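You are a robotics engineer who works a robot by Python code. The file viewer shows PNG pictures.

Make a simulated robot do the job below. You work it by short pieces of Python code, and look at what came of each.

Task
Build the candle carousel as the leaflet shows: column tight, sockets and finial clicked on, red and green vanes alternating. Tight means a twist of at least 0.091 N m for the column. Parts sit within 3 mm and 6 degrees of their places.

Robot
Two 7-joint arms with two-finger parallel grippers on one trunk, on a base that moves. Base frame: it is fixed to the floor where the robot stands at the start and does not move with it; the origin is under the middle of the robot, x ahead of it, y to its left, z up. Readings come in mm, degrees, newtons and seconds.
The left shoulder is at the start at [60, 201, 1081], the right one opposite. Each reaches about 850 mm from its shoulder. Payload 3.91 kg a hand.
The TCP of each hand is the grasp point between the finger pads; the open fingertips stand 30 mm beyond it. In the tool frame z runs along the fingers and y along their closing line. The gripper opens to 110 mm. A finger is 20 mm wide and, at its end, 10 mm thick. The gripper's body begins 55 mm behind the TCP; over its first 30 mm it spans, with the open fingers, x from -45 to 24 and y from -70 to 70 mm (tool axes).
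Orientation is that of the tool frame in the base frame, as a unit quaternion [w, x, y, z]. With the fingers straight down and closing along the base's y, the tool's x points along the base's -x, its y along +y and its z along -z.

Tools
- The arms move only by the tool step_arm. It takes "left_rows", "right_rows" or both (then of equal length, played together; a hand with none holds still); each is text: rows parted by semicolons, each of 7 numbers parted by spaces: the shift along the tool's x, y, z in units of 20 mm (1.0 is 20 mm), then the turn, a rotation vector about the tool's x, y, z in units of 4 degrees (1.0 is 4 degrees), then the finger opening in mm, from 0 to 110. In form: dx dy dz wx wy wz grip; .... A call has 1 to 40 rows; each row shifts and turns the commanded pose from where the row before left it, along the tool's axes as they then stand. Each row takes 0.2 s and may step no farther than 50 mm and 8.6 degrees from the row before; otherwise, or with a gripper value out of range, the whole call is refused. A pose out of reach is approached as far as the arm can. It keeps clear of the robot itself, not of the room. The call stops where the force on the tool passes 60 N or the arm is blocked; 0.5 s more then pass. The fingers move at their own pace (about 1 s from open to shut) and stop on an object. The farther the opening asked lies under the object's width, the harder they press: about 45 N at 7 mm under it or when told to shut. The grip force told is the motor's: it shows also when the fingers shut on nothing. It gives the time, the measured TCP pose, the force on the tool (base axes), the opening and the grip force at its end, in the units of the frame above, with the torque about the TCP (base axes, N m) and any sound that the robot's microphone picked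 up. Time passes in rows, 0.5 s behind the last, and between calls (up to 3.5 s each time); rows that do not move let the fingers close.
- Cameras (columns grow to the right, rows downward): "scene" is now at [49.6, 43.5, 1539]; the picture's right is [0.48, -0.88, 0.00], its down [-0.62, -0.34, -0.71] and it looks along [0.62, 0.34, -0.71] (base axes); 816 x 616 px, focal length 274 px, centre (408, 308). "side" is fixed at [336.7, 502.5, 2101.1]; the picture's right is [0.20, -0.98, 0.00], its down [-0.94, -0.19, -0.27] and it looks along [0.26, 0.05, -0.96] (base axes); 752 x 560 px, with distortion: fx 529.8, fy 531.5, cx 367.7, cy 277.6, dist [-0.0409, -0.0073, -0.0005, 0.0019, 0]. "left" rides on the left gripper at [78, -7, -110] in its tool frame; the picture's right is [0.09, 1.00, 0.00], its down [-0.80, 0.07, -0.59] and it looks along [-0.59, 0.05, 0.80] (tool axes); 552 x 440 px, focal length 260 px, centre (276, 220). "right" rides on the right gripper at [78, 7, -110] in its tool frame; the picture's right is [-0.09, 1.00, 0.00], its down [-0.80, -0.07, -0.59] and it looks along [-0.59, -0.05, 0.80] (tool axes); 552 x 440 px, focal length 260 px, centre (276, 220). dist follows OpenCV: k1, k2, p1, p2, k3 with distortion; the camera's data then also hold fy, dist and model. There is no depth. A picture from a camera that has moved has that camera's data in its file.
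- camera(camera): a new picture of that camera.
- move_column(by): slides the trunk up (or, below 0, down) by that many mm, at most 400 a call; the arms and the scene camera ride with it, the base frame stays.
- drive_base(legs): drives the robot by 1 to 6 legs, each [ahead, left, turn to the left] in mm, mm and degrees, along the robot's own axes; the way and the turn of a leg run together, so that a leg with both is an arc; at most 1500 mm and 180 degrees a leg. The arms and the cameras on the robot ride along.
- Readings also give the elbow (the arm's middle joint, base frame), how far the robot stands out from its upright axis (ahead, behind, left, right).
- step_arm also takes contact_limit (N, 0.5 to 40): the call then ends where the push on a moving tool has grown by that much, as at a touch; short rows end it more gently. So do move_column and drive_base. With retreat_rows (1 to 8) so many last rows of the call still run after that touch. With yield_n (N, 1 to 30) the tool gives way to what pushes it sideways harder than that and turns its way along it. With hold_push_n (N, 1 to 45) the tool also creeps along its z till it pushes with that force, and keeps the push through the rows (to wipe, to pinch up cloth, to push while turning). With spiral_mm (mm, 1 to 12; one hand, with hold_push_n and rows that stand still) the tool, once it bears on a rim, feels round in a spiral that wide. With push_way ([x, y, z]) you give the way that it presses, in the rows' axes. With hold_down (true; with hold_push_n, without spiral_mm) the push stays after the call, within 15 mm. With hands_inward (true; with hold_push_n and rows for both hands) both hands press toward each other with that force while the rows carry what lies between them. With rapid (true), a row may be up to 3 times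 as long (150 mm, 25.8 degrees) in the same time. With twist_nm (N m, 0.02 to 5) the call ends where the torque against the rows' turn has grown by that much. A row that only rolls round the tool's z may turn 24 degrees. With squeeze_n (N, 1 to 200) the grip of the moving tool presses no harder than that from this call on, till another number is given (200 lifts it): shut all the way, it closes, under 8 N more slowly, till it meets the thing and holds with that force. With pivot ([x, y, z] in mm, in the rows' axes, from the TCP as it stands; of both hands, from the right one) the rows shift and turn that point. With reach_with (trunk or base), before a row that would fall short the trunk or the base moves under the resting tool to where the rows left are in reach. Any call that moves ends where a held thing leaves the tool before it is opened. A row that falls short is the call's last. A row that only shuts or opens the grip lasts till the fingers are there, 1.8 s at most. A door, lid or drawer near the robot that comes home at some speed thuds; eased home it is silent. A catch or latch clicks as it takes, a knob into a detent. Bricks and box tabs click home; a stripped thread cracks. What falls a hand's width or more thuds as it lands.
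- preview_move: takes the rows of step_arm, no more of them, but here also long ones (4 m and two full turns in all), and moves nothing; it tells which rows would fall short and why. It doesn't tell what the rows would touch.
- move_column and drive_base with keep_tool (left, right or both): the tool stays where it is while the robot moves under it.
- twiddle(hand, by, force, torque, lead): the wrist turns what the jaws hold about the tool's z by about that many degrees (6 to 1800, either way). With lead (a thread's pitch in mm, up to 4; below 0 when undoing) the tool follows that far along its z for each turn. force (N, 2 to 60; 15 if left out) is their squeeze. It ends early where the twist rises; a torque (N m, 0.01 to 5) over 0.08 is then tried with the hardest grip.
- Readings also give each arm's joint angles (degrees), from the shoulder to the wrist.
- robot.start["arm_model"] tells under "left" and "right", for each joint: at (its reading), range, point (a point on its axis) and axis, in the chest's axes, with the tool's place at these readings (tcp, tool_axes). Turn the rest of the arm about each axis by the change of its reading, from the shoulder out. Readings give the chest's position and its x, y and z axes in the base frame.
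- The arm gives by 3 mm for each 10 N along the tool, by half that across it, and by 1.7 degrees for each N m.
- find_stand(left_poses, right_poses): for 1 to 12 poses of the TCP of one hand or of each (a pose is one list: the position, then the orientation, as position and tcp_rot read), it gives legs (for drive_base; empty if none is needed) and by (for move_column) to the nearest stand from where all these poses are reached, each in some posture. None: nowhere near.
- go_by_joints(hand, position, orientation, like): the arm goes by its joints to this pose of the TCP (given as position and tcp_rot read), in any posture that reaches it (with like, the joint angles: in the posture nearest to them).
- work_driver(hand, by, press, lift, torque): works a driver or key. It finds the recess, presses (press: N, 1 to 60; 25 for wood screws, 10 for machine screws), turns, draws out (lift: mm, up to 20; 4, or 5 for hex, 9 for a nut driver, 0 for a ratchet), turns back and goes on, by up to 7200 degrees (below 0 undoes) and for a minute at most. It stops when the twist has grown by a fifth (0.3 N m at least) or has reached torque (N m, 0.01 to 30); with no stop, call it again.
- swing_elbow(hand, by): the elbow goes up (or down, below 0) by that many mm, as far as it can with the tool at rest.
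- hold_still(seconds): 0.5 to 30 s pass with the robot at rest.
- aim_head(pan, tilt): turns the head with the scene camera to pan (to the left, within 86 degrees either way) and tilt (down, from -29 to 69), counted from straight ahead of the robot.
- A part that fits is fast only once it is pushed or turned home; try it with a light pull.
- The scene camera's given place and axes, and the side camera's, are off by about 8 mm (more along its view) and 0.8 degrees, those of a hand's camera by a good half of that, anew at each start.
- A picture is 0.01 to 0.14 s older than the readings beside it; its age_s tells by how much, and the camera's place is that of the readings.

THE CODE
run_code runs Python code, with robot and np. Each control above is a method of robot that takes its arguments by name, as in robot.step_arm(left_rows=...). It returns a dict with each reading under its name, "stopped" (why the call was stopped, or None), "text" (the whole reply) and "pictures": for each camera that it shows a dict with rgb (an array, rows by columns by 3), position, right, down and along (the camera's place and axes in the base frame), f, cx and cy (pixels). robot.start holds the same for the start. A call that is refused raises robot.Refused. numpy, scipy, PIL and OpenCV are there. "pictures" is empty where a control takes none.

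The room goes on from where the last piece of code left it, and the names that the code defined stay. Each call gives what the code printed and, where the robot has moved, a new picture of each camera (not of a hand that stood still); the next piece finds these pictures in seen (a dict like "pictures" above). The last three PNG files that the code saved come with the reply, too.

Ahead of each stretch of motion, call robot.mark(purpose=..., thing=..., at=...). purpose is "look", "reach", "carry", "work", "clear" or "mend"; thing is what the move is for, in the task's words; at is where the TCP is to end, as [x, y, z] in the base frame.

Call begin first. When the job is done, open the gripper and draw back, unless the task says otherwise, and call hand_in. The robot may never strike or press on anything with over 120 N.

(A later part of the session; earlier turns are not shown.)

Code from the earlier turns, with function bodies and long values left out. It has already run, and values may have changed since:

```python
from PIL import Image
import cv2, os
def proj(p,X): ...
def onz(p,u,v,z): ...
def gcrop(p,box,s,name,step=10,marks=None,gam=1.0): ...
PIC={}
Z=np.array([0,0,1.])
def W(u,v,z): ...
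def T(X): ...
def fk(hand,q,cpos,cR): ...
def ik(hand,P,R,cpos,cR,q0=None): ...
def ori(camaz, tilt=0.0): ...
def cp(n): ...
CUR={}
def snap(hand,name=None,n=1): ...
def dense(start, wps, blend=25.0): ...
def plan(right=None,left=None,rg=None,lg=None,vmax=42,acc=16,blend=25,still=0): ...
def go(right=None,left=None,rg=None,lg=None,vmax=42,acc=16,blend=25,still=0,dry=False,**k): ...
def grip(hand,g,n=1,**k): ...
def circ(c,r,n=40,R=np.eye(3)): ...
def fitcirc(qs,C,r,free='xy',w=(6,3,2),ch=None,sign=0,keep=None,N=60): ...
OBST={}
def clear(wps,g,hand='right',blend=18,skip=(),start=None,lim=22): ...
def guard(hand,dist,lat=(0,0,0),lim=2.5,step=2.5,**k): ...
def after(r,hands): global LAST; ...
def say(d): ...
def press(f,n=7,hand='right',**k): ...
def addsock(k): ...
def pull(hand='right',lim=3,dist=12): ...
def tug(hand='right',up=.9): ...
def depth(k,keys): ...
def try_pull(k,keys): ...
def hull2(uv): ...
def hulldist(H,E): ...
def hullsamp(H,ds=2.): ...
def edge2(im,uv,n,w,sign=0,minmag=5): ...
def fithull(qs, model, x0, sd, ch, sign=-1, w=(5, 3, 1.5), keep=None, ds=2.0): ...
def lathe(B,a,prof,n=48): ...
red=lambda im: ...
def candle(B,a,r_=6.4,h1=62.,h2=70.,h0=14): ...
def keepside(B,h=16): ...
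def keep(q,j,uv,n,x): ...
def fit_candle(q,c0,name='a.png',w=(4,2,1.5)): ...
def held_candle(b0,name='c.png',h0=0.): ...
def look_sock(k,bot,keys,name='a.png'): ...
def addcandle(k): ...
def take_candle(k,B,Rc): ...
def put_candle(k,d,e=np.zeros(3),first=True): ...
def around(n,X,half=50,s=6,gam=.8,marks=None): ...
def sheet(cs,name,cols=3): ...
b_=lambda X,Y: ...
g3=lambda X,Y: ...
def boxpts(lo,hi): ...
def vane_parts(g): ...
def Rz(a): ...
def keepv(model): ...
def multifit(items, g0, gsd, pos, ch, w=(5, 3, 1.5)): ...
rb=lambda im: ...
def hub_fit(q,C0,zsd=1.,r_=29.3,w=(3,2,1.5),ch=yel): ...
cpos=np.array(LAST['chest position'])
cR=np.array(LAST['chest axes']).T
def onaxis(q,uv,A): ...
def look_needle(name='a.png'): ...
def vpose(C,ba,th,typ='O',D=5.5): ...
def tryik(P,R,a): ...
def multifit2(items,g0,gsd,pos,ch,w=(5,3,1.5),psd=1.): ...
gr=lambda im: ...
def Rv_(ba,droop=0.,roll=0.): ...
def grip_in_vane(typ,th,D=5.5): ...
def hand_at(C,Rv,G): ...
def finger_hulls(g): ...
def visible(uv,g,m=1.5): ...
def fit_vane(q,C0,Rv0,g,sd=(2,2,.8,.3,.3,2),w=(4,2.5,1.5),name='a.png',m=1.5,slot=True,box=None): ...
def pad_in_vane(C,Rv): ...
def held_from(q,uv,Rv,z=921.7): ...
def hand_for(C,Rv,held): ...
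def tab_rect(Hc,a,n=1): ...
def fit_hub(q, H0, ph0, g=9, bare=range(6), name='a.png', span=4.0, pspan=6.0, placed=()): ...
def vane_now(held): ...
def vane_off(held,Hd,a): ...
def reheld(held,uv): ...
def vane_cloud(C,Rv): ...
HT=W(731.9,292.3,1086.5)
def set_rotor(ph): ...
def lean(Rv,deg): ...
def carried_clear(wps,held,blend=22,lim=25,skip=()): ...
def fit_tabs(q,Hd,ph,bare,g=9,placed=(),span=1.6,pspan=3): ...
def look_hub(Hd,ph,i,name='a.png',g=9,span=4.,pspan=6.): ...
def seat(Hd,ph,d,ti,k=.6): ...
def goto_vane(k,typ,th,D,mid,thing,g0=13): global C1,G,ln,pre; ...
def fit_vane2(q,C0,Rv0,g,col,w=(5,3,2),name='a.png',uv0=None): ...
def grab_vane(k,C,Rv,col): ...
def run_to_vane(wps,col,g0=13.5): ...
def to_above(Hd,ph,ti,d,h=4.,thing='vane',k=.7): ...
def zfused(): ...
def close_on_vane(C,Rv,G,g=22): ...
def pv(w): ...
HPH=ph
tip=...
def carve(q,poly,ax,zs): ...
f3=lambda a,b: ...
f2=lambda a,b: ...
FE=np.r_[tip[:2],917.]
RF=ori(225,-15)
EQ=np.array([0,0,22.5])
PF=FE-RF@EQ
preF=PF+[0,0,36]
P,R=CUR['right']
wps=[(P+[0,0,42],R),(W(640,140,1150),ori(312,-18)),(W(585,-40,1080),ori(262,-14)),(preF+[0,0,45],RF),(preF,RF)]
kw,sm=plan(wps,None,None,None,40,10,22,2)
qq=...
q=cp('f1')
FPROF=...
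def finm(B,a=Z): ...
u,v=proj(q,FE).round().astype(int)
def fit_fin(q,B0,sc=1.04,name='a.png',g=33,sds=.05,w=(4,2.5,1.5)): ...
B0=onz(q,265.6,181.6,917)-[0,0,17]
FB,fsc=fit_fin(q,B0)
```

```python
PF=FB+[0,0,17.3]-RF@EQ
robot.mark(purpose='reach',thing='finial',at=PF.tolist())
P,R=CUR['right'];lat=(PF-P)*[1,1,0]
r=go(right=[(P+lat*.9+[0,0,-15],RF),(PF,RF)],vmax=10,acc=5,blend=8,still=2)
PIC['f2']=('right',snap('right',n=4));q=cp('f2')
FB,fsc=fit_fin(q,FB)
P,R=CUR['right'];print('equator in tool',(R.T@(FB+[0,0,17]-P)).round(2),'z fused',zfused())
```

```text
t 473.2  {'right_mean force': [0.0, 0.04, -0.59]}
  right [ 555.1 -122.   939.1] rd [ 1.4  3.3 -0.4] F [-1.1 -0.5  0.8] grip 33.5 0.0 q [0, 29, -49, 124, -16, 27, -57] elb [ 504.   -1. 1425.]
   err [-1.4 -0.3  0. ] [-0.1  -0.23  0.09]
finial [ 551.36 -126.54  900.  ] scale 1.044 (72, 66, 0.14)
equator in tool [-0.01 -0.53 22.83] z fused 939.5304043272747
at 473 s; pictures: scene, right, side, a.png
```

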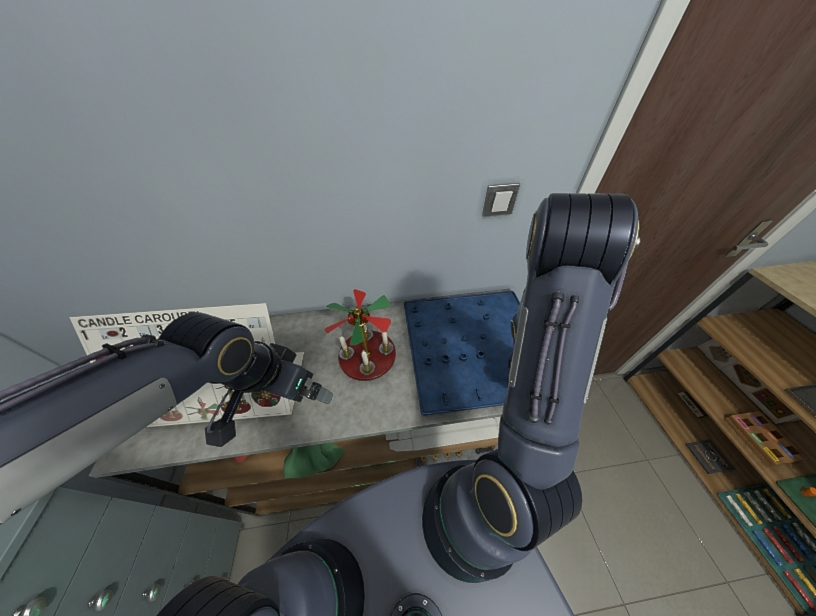

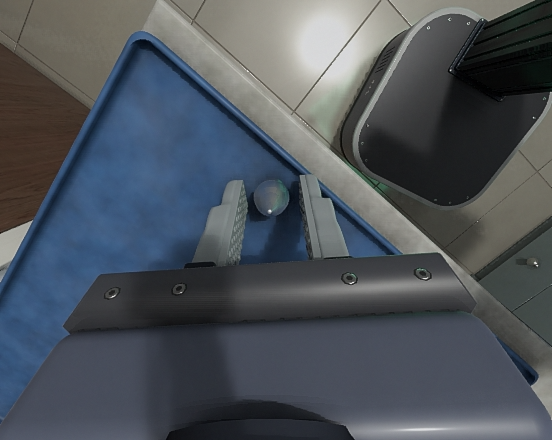

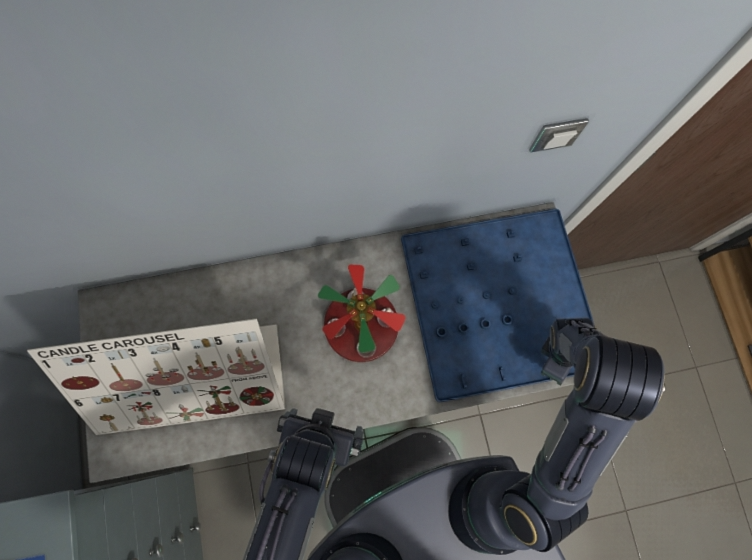

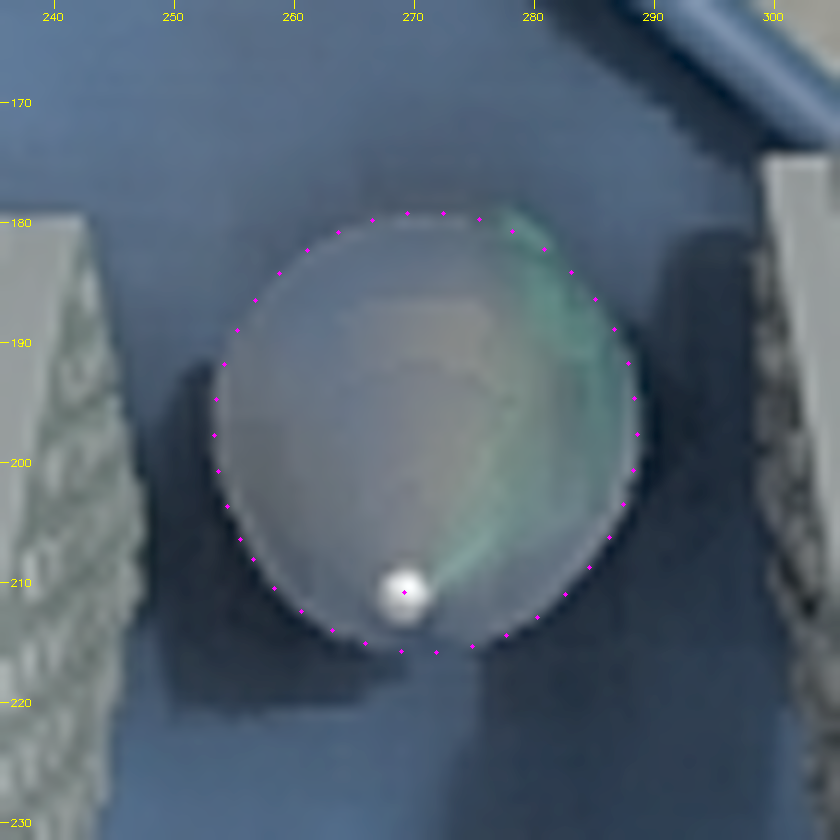

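```python
r=grip('right',0,squeeze_n=200)
PIC['f3']=('right',snap('right',n=4));q=cp('f3')
FB,fsc=fit_fin(q,FB,g=21,sds=.01,sc=1.045,w=(3,2,1.5))
P,R=CUR['right'];print('equator in tool',(R.T@(FB+[0,0,17]-P)).round(2),'z fused',zfused())
```

```text
t 474.0  {'right_mean force': [-0.18, 0.09, 0.0]}
  right [ 555.1 -122.1  939.3] rd [ 1.5  3.3 -0.4] F [ 0.1 -0.9  0.7] grip 20.2 44.9 q [0, 29, -49, 124, -16, 27, -57] elb [ 504.   -1. 1425.]
finial [ 551.01 -126.23  900.  ] scale 1.048 (53, 53, 0.13)
equator in tool [-0.14  0.02 23.07] z fused 939.7640442188971
at 474 s; pictures: scene, right, side, a.png
```

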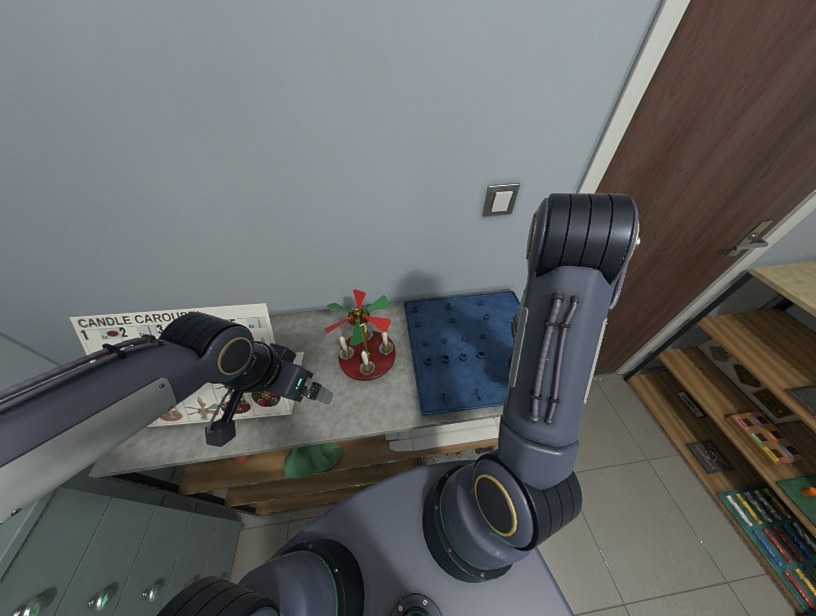

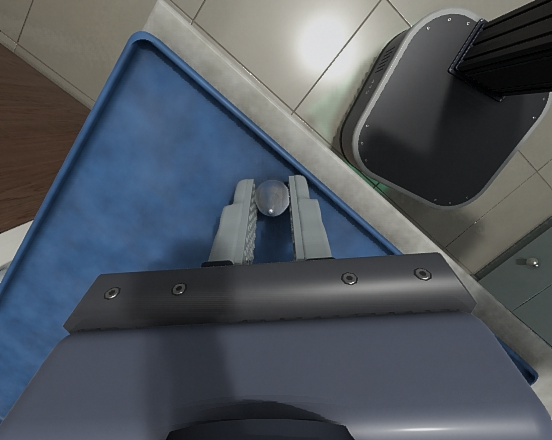

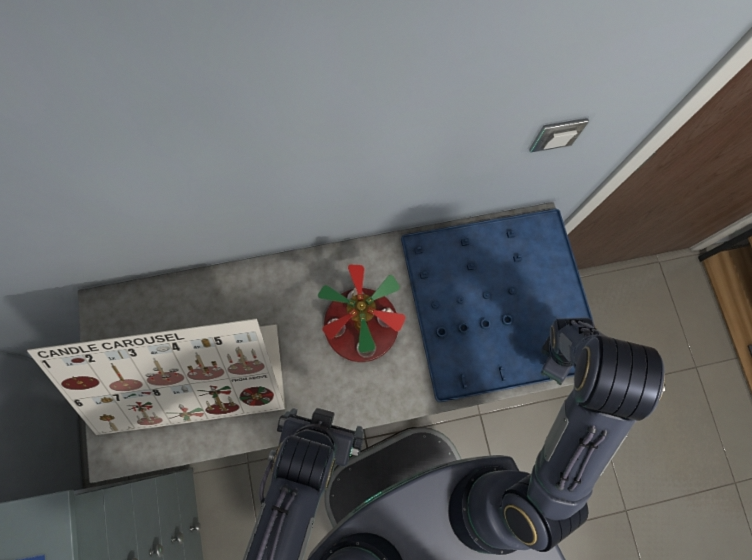

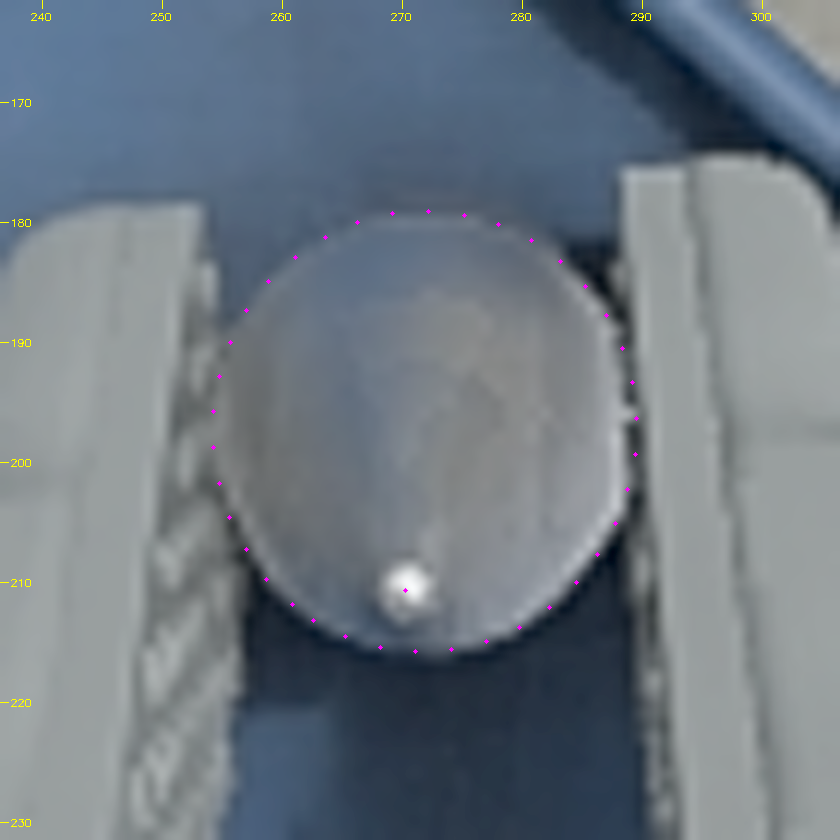

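```python
P,R=CUR['right'];fE=R.T@(FB+[0,0,17]-P);fA=R.T@Z;OBST.pop('fin',None)
PIN=np.r_[HT[:2],1104.]
Ph=PIN+[0,0,17+20]-RF@fE
wps=[(P+[0,0,45],RF),(W(610,10,1130),RF),(Ph+W(-50,-110,35),RF),(Ph+[0,0,24],RF),(Ph,RF)]
m=clear(wps,21,blend=22,lim=50)
t_,P_,Q_=dense(CUR['right'],wps,22);Bs=P_+RF@fE-[0,0,17];rr=np.linalg.norm((Bs-PIN)[:,:2],axis=1);print('lowest foot within 120 mm of the axis',Bs[(rr<120)&(rr>5),2].min())
kw,sm=plan(wps,None,None,None,40,9,22,2);tx=robot.preview_move(**kw)['text'];print(len(kw['right_rows'].split(';')),tx)
if m>12 and 'every row' in tx:
    robot.mark(purpose='carry',thing='finial',at=(Ph-[0,0,28.5]).tolist())
    r=go(right=wps,blend=22,vmax=40,acc=9,still=2)
    Hd,ph,_=look_hub(HT,HPH,None,g=21);print(T(Hd),ph)
```

```text
clear {'column': (41.5, 'finger-1', 1.0), 'hub': (29.4, 'finger-1', 1.0), 't4': (45.9, 'finger-1', 1.0), 't3': (49.6, 'finger-1', 1.0), 't0': (45.7, 'finger+1', 1.0), 't1': (44.2, 'finger+1', 1.0), 't5': (44.4, 'finger-1', 1.0), 't2': (47.7, 'finger+1', 1.0)}
lowest foot within 120 mm of the axis 1145.782126965686
21 every row is in reach
t 478.9  {'right_mean force': [-0.34, -0.12, -0.09]}
  right [ 741.   296.8 1164. ] rd [-1.7  0.7 -2.3] F [ 1.1 -0.1 -1. ] grip 20.2 44.7 q [-39, 53, -37, 55, 4, 98, -18] elb [ 497.  194. 1399.]
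   err [5.  0.4 0.6] [-0.14 -0.11  0.03]
hub [ 733.4   292.05 1086.42] rim 30 25 phase 57.01495609314855 score 196 135
   tabs shift [0.08 0.68 1.21] used [0, 2, 3, 4, 5]
[ 733.48  292.73 1086.42] 58.2221037273062
at 479 s; pictures: scene, right, side, a.png
```

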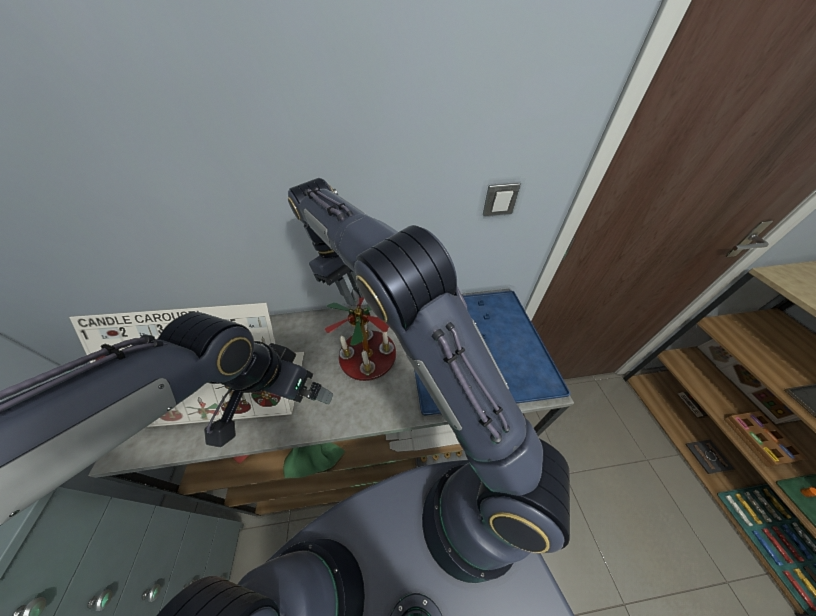

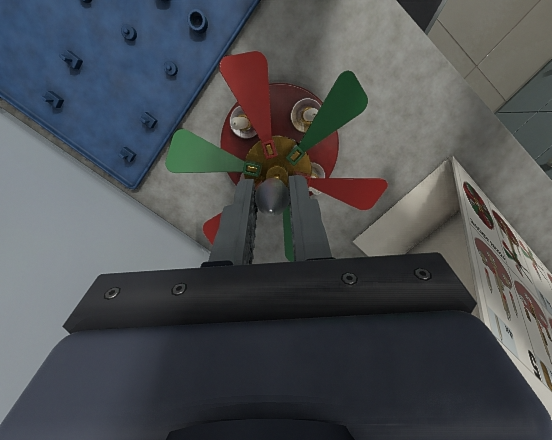

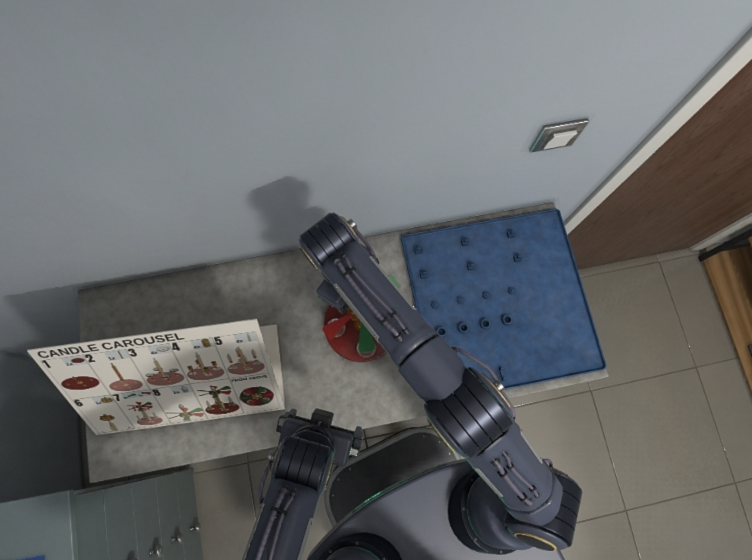

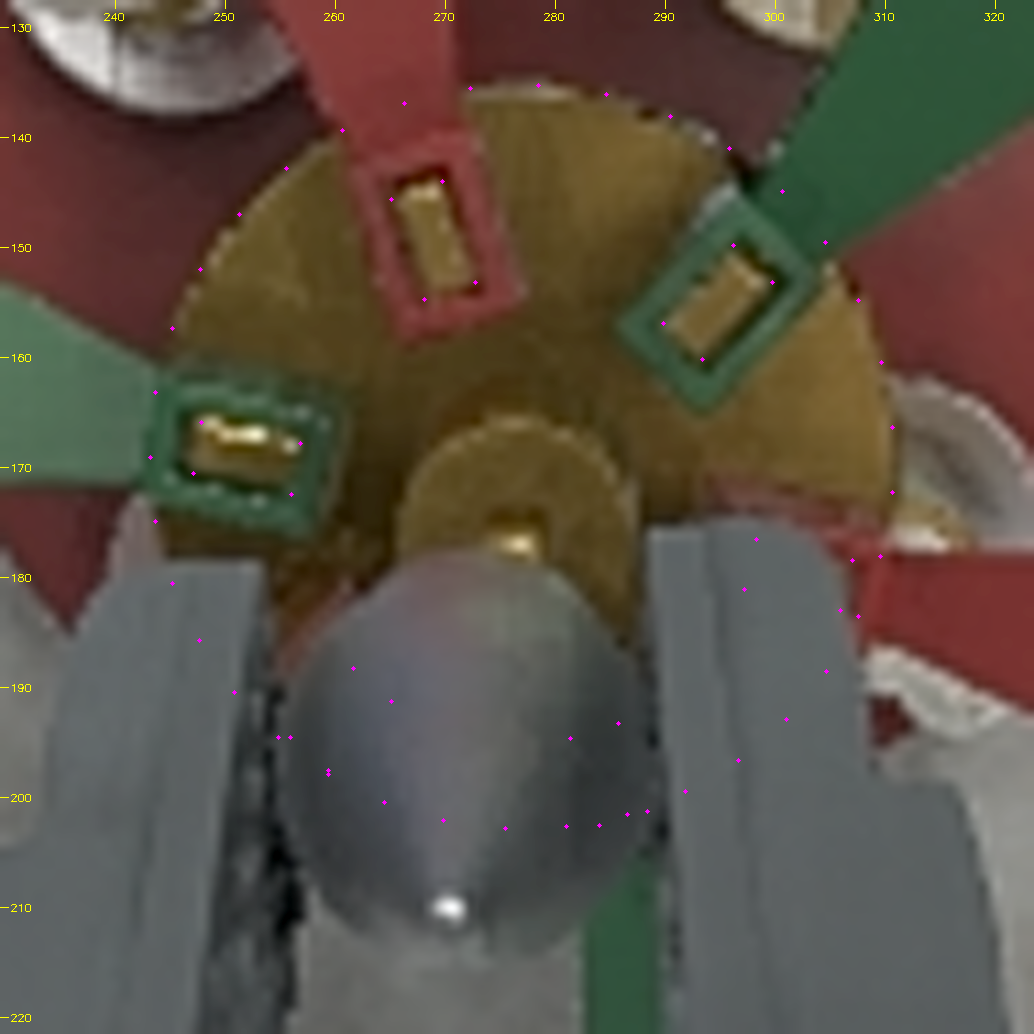

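```python
def look_fin(Hd,tip_px=None,name='a.png'):
    global fE,fA
    q=cp('hl');P,R=CUR['right']
    E0=P+R@fE;A=R@fA
    model=lambda x:[lathe(E0-17*A+[x[0],x[1],0],A,[(h,r_*1.047) for h,r_ in FPROF])]
    keep=lambda q,j,uv,n,x:visible(uv,21,2)
    x,Es,st=fithull(q,model,[0,0],[1,1],None,sign=0,w=(2.5,1.5),keep=keep,ds=1.)
    E1=E0+[x[0],x[1],0];print('bulb shift',T(np.r_[x,0]).round(2),st)
    # tip glint
    u,v=proj(q,E1+25*A);ui,vi=int(round(u)),int(round(v));pa=q['rgb'][vi-4:vi+5,ui-4:ui+5].astype(float).mean(2);w=np.maximum(pa-(pa.max()+np.median(pa))/2,0)
    tp=(ui+(w.sum(0)*np.arange(-4,5)).sum()/w.sum(),vi+(w.sum(1)*np.arange(-4,5)).sum()/w.sum());Tp=onz(q,*tp,E1[2]+25);A1=(Tp-E1)/np.linalg.norm(Tp-E1)
    print('tip px',np.round(tp,1),'axis',T(A1).round(3))
    bulb=hull2(proj(q,model(x)[0]))
    kp=lambda q,X,E:visible(E,21,2)&(hulldist(bulb,E)>2.5)
    C,r_,Es2,st2=fitcirc(q,np.r_[Hd[:2],1095.5],8.6,free='xy',w=(2.5,1.5),keep=kp,N=90);print('post',T(C).round(2),st2,'tabs',T(Hd).round(2))
    foot=E1-17*A1;print('foot',T(foot).round(2));say(C-foot)
    gcrop(q,(240,150,305,222),14,name,step=10,gam=.7,marks=np.vstack([hullsamp(bulb,3)[0],proj(q,circ(C,8.6,24)),proj(q,C+[0,0,8.5]),[tp]]))
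    return E1,A1,C
E1,A1,Cp=look_fin(Hd)
```

```text
bulb shift [-0.33 -0.31  0.  ] (62, 40, 0.41)
tip px [270.5 210. ] axis [-0.    0.01  1.  ]
post [ 733.31  292.3  1095.5 ] (40, 0.19) tabs [ 733.48  292.73 1086.42]
foot [ 736.58  292.18 1124.64]
   to camera 2.23 right 2.40 down 29.14
at 479 s; pictures: a.png
```

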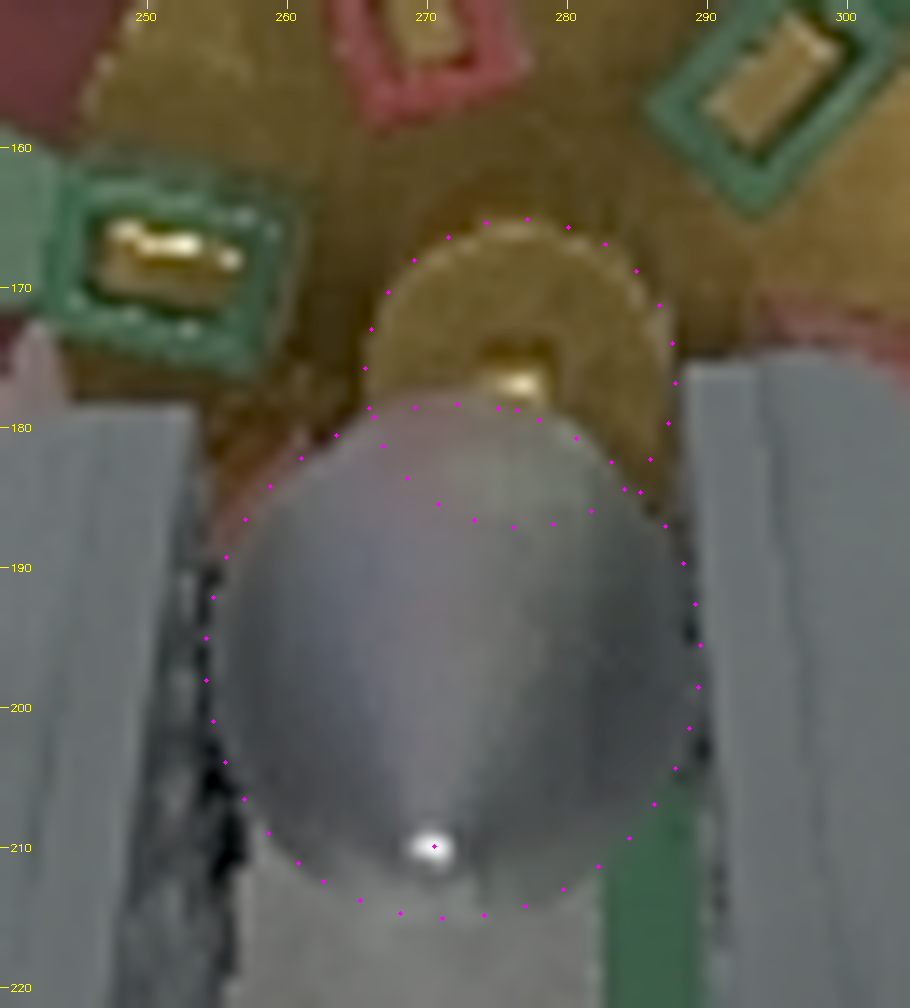

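```python
P,R=CUR['right'];foot=P+R@fE-17*(R@fA)
tgt=np.r_[(Cp[:2]*2+Hd[:2])/3,1107.5];dd=tgt-foot;dd[:2]*=.9;print(T(dd))
robot.mark(purpose='carry',thing='finial',at=(P+dd-[0,0,12]).tolist())
r=go(right=[(P+dd,RF)],vmax=8,acc=4,still=2)
Hd,ph,_=look_hub(Hd,ph,None,g=21,name='b.png',span=2.5,pspan=3);print(T(Hd),ph)
P,R=CUR['right'];foot=P+R@fE-17*(R@fA);print('foot',T(foot));say(Hd-foot)
```

```text
[ -3.17  -0.13 -17.14]
t 480.2  {'right_mean force': [0.22, -0.45, -0.22]}
  right [ 736.6  295.3 1146.2] rd [-1.6  1.  -1.3] F [-0.4  0.4 -0.8] grip 20.2 45.6 q [-39, 53, -36, 58, 4, 94, -18] elb [ 498.  192. 1395.]
   err [-1.2 -1.3 -0.6] [-0.06 -0.13  0.03]
hub [ 732.23  291.77 1086.42] rim 35 31 phase 57.2221037273062 score 172 150
   tabs shift [0.21 0.5  0.54] used [2, 3, 4]
[ 732.44  292.27 1086.42] 57.75801044676626
foot [ 732.48  291.21 1106.89]
   to camera -0.72 right 0.78 down 20.46
at 480 s; pictures: scene, right, side, b.png
```

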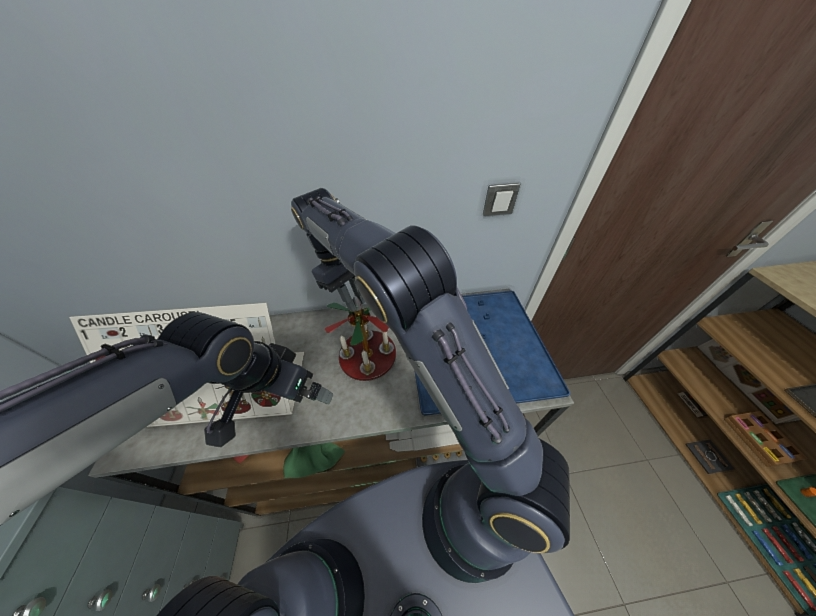

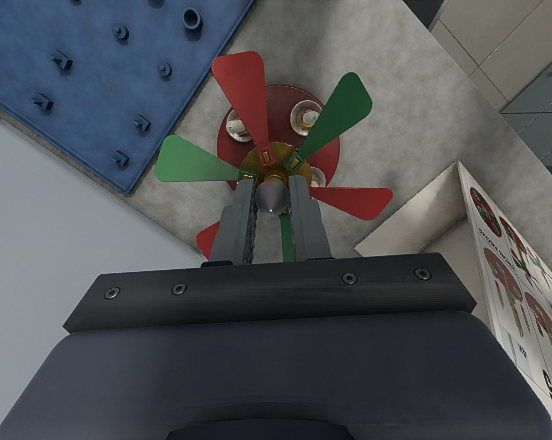

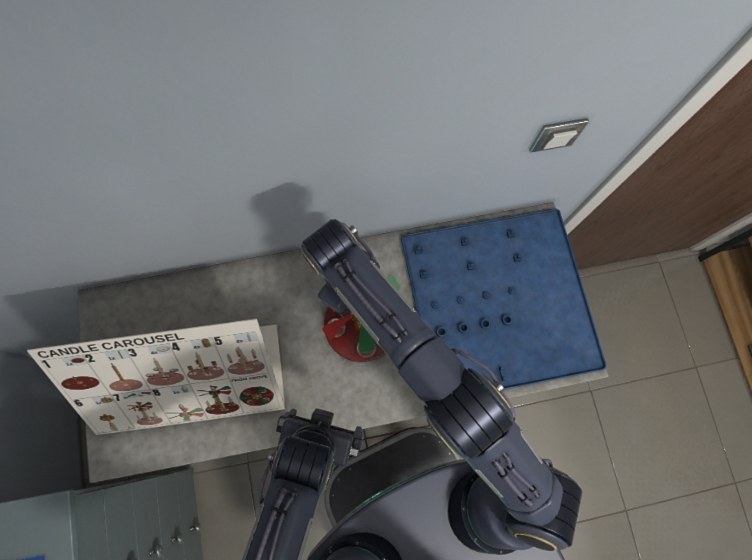

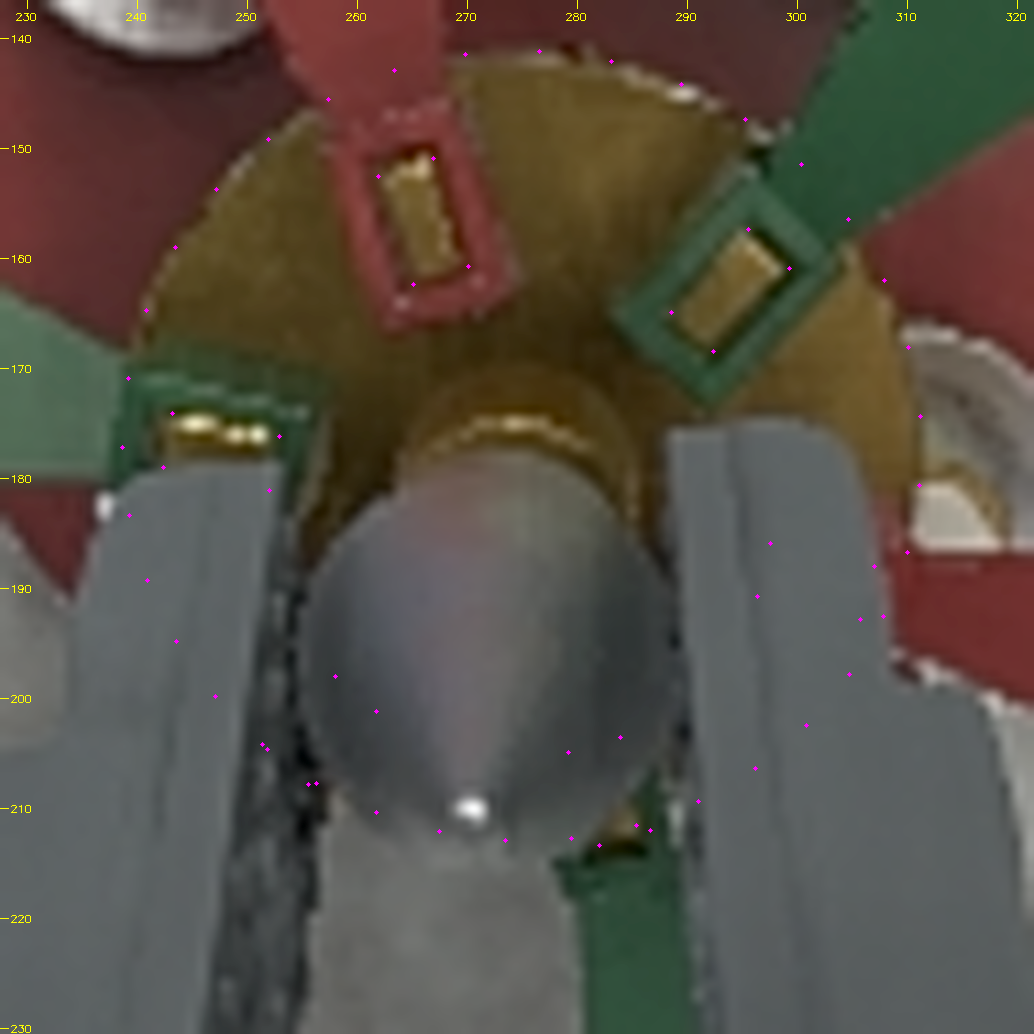

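```python
robot.mark(purpose='carry',thing='finial',at=(CUR['right'][0]-[0,0,11.4]).tolist())
r=guard('right',15,lat=W(-.1,.7,0),lim=4,step=1.5)
Hd,ph,_=look_hub(Hd,ph,None,g=21,name='b.png',span=2.5,pspan=3);print(T(Hd),ph)
P,R=CUR['right'];foot=P+R@fE-17*(R@fA);print('foot',T(foot),'z fused',zfused());say(Hd-foot)
```

```text
t 482.6 STOP stopped in row 10 (right hand): the force on the tool changed by as much as was asked; the commanded pose now  {'heard': 'snap'}
  right [ 736.4  295.6 1136.3] rd [-0.   2.1 -2.5] F [ 0.1 -0.  -3.6] grip 20.2 44.9 q [-39, 53, -36, 60, 4, 93, -18] elb [ 500.  197. 1398.]
   sank 9.9 of 15
hub [ 732.09  291.63 1086.42] rim 34 27 phase 57.25801044676626 score 173 130
   tabs shift [0.06 0.38 1.  ] used [2, 3, 4]
[ 732.15  292.01 1086.42] 58.25941393042464
foot [ 732.33  291.45 1096.96] z fused 1135.6933525324082
   to camera -0.27 right 0.53 down 10.54
at 483 s; pictures: scene, right, side, b.png
```

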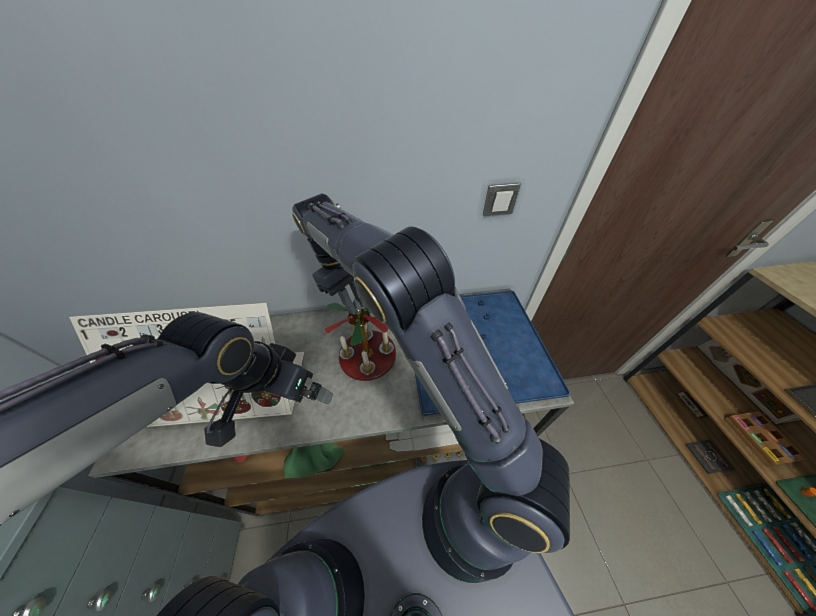

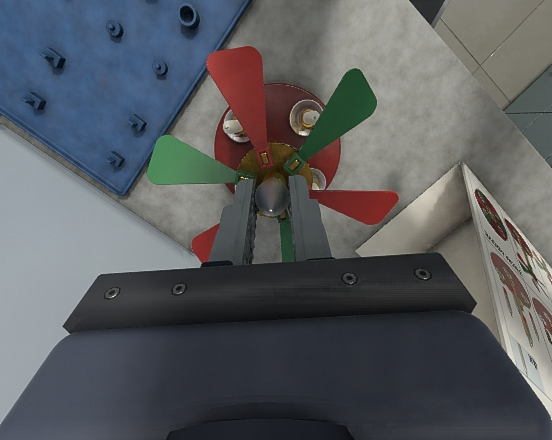

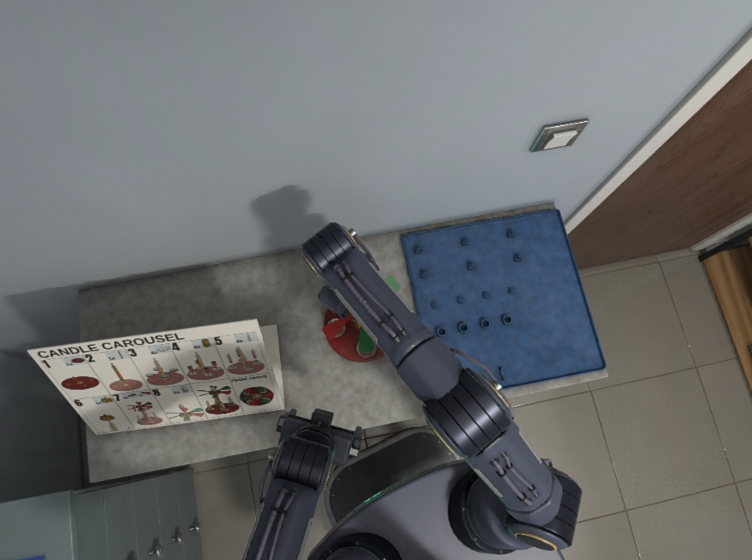

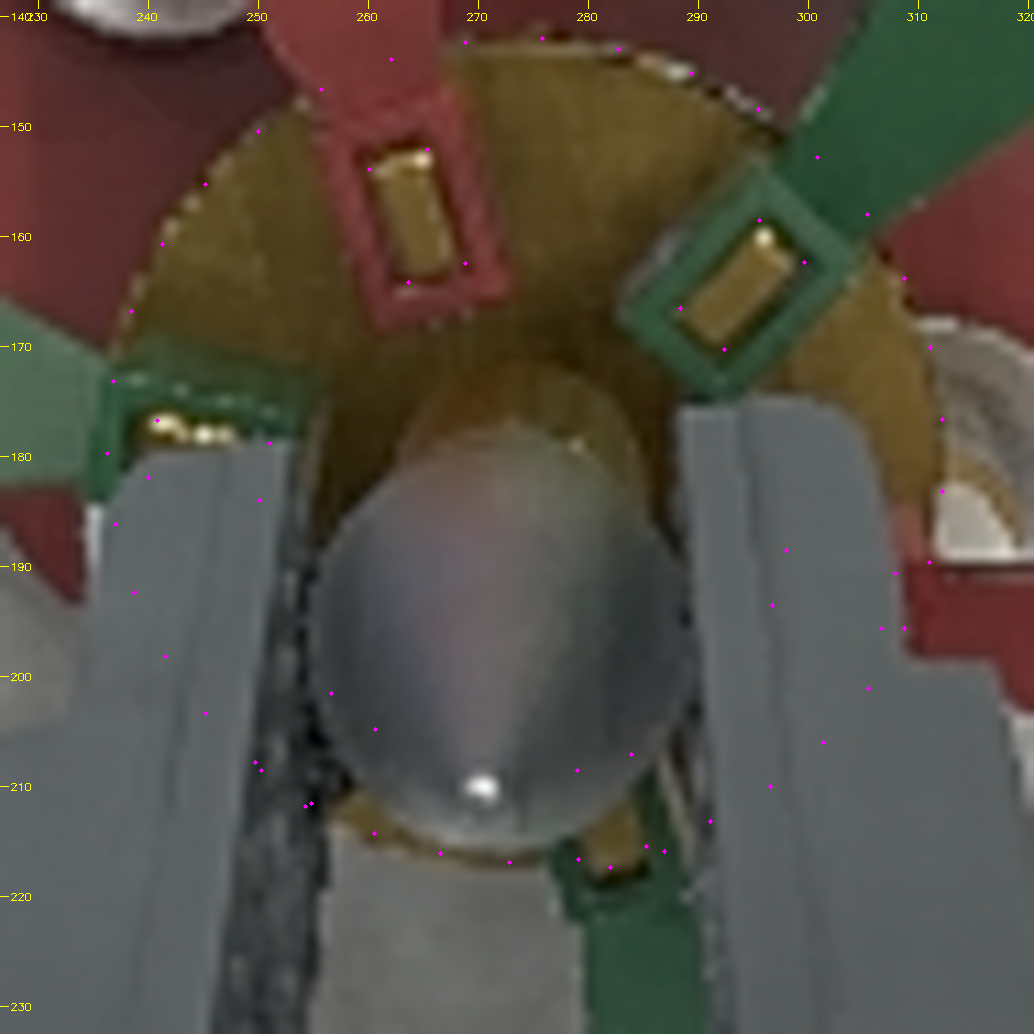

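```python
PIC['f4']=PIC['hl']
robot.mark(purpose='work',thing='finial',at=(CUR['right'][0]-[0,0,1]).tolist())
r=press(15,n=6)
Hd,ph,_=look_hub(Hd,ph,None,g=21,name='b.png',span=2.5,pspan=3);PIC['f5']=PIC['hl'];print(T(Hd),ph)
P,R=CUR['right'];foot=P+R@fE-17*(R@fA);print('foot',T(foot),'z fused',zfused());say(Hd-foot);print(r['text'][:900])
```

```text
t 484.0  {'right_mean force': [0.03, -1.29, 13.95]}
  right [ 735.8  296.7 1135.7] rd [ 1.1  1.3 -2.1] F [-0.1 -0.9 13.8] grip 20.2 45.1 q [-39, 54, -36, 59, 4, 93, -18] elb [ 503.  198. 1393.]
   sank 0.6
hub [ 731.01  292.4  1086.44] rim 32 28 phase 57.00941393042464 score 184 128
   tabs shift [0.18 0.51 0.93] used [2, 3, 4]
[ 731.19  292.91 1086.44] 57.94111686624132
foot [ 731.46  292.53 1096.41] z fused 1135.3024307425244
   to camera -0.08 right 0.46 down 9.97
time: 484.0
left_position: [327.2, 569.6, 1149.8]
left_tcp_rot: [0.13, 0.022, 0.991, -0.003]
left_contact_force: [0.5, -0.6, 0.1]
left_mean force: [-0.18, -0.13, -0.35]
left_wrist_torque: [-0.01, 0.02, 0.01]
left_grip_width: 109.8
left_gripper_force: 0.1
left_joint angles: [-32.2, 4.7, -0.2, 120.0, -18.7, 52.4, 1.2]
left_elbow: [-15.0, 588.4, 1467.7]
right_position: [566.8, 557.4, 1133.6]
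right_tcp_rot: [-0.111, -0.55, 0.824, -0.075]
right_contact_force: [0.3, -0.9, 13.8]
right_mean force: [0.03, -1.29, 13.95]
right_wrist_torque: [-0.15, 0.06, -0.02]
right_grip_width: 20.2
right_gripper_force: 45.1
right_joint angles: [-38.6, 53.7, -35.8, 58.8, 4.2, 93.3, -17.7]
right_elbow: [389.0, 375.5, 1393.1]
right joints allow a turn about the tool's z of: [210.0, -170.0]
trunk travel left (down, up): [-591.0, -1.0]
robot x, y, heading: [104.7, 294.5, 37.5]
stands out: [625.0, 287.0, 377.0, 298.0]
at 484 s; pictures: scene, side, b.png
```

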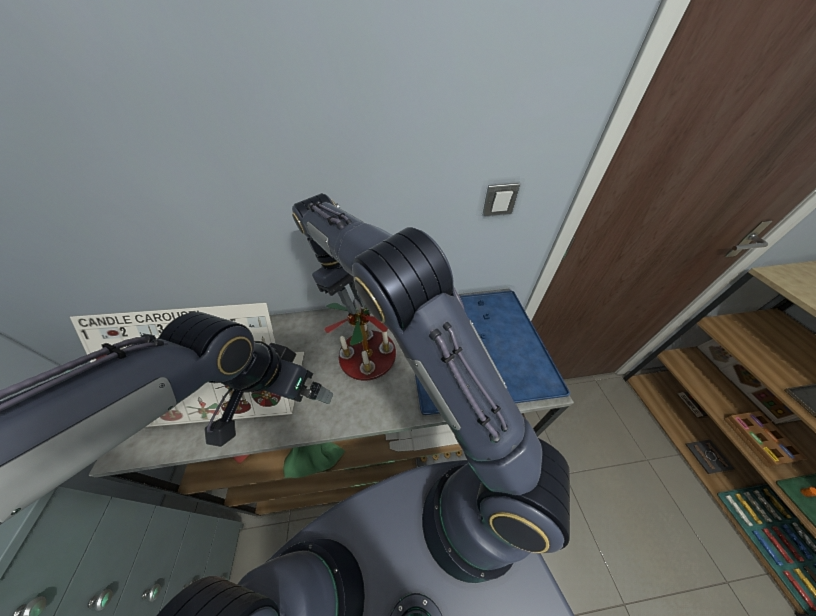

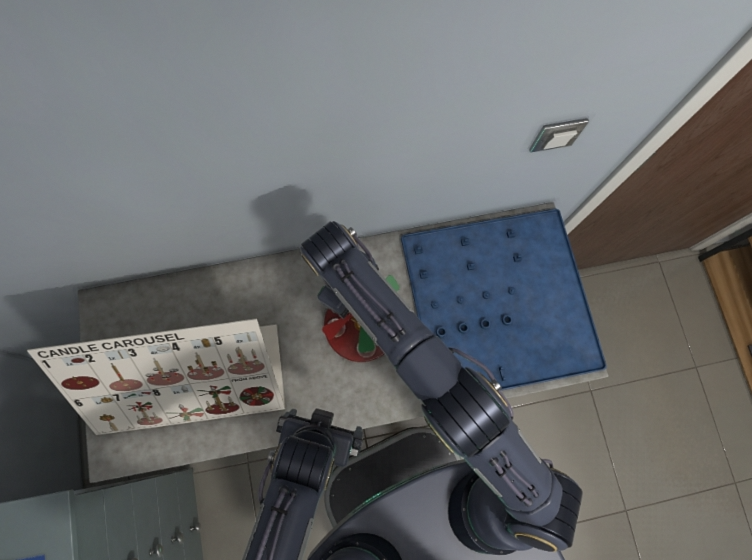

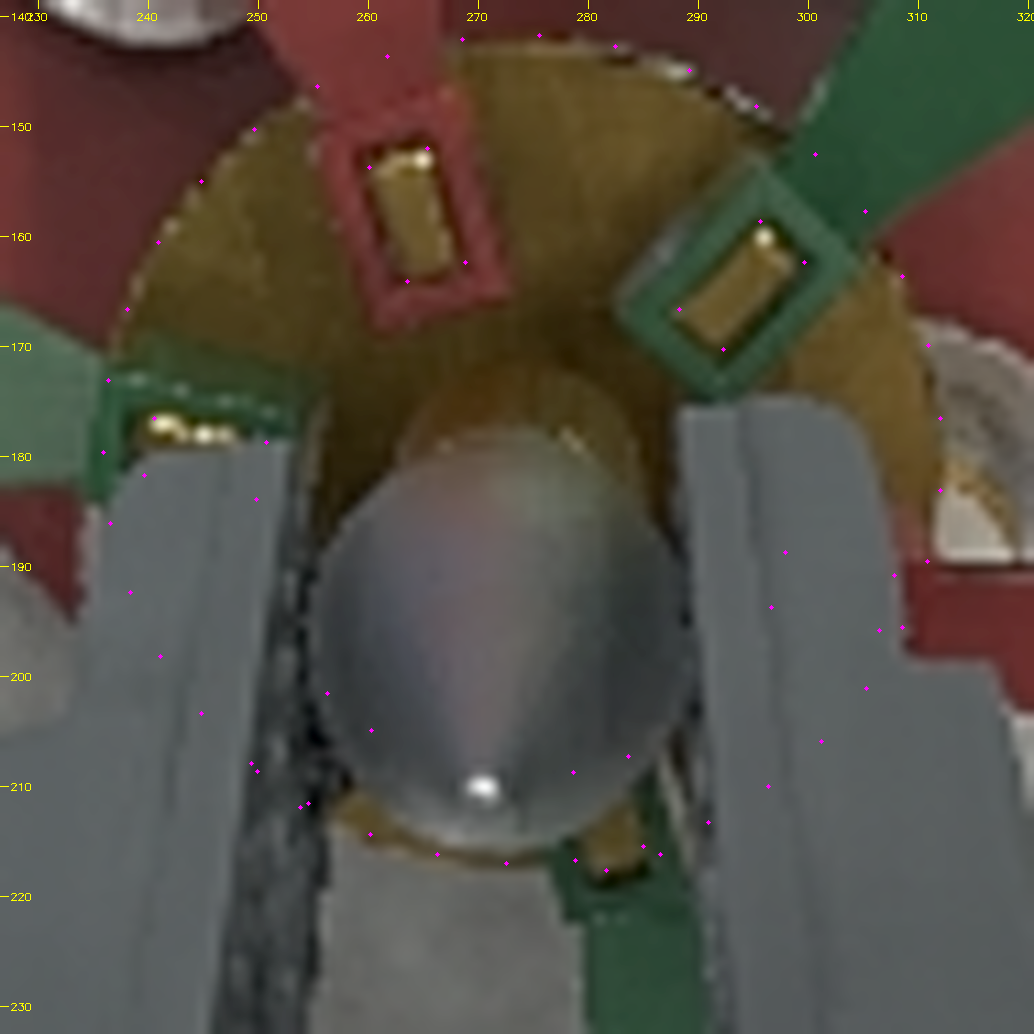

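```python
a=cv2.cvtColor(PIC['f4'][1]['rgb'],cv2.COLOR_RGB2GRAY).astype(np.float32);b=cv2.cvtColor(PIC['f5'][1]['rgb'],cv2.COLOR_RGB2GRAY).astype(np.float32)
def ecc(box,mode=cv2.MOTION_TRANSLATION):
    x0,y0,x1,y1=box;M=np.eye(2,3,dtype=np.float32)
    cc,M=cv2.findTransformECC(a[y0:y1,x0:x1],b[y0:y1,x0:x1],M,mode,(3,200,1e-6),None,1);return M[:,2].round(2),round(cc,3)
for n,box in dict(redblock=(254,146,275,170),greenblock=(282,152,305,174),redtip=(204,42,240,70),greentipR=(340,64,382,110),greentipL=(144,130,175,188),redtipR=(370,186,402,226),dish=(288,98,312,122),stands=(20,20,170,135),leaflet=(450,165,530,260)).items(): print(n,*ecc(box))
Image.fromarray(np.hstack([gcrop(PIC[k][1],(140,35,410,265),3,None,step=0,gam=.8) for k in('f4','f5')])).save('a.png')
```

```text
redblock [0.01 0.02] 0.954
greenblock [-0.04 -0.01] 0.971
redtip [ 0.28 -0.07] 0.954
greentipR [-0.04  0.06] 0.998
greentipL [-0.14 -0.  ] 0.988
redtipR [0.14 0.1 ] 0.983
dish [-0.43  0.69] 0.937
stands [-0.33  0.77] 0.969
leaflet [-0.52  0.55] 0.965
at 484 s; pictures: a.png
```

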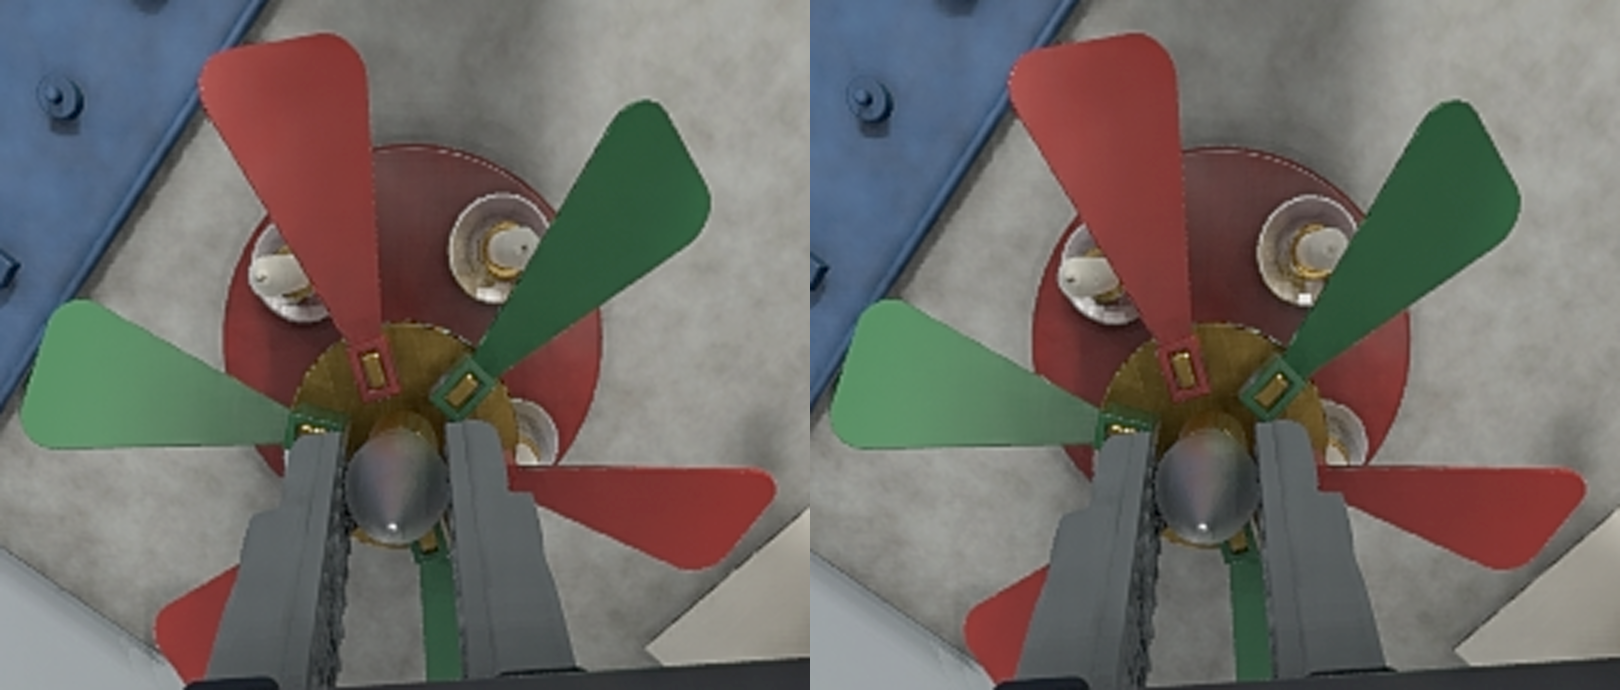

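```python
r=robot.hold_still(seconds=.6);print(r['time'],r['right_mean force'],r['right_position']);snap('right');print(T(CUR['right'][0]))
```

```text
484.6 [-0.01, -1.81, 13.51] [566.8, 557.4, 1133.6]
[ 735.82  296.78 1135.71]
at 485 s; pictures: scene, side
```

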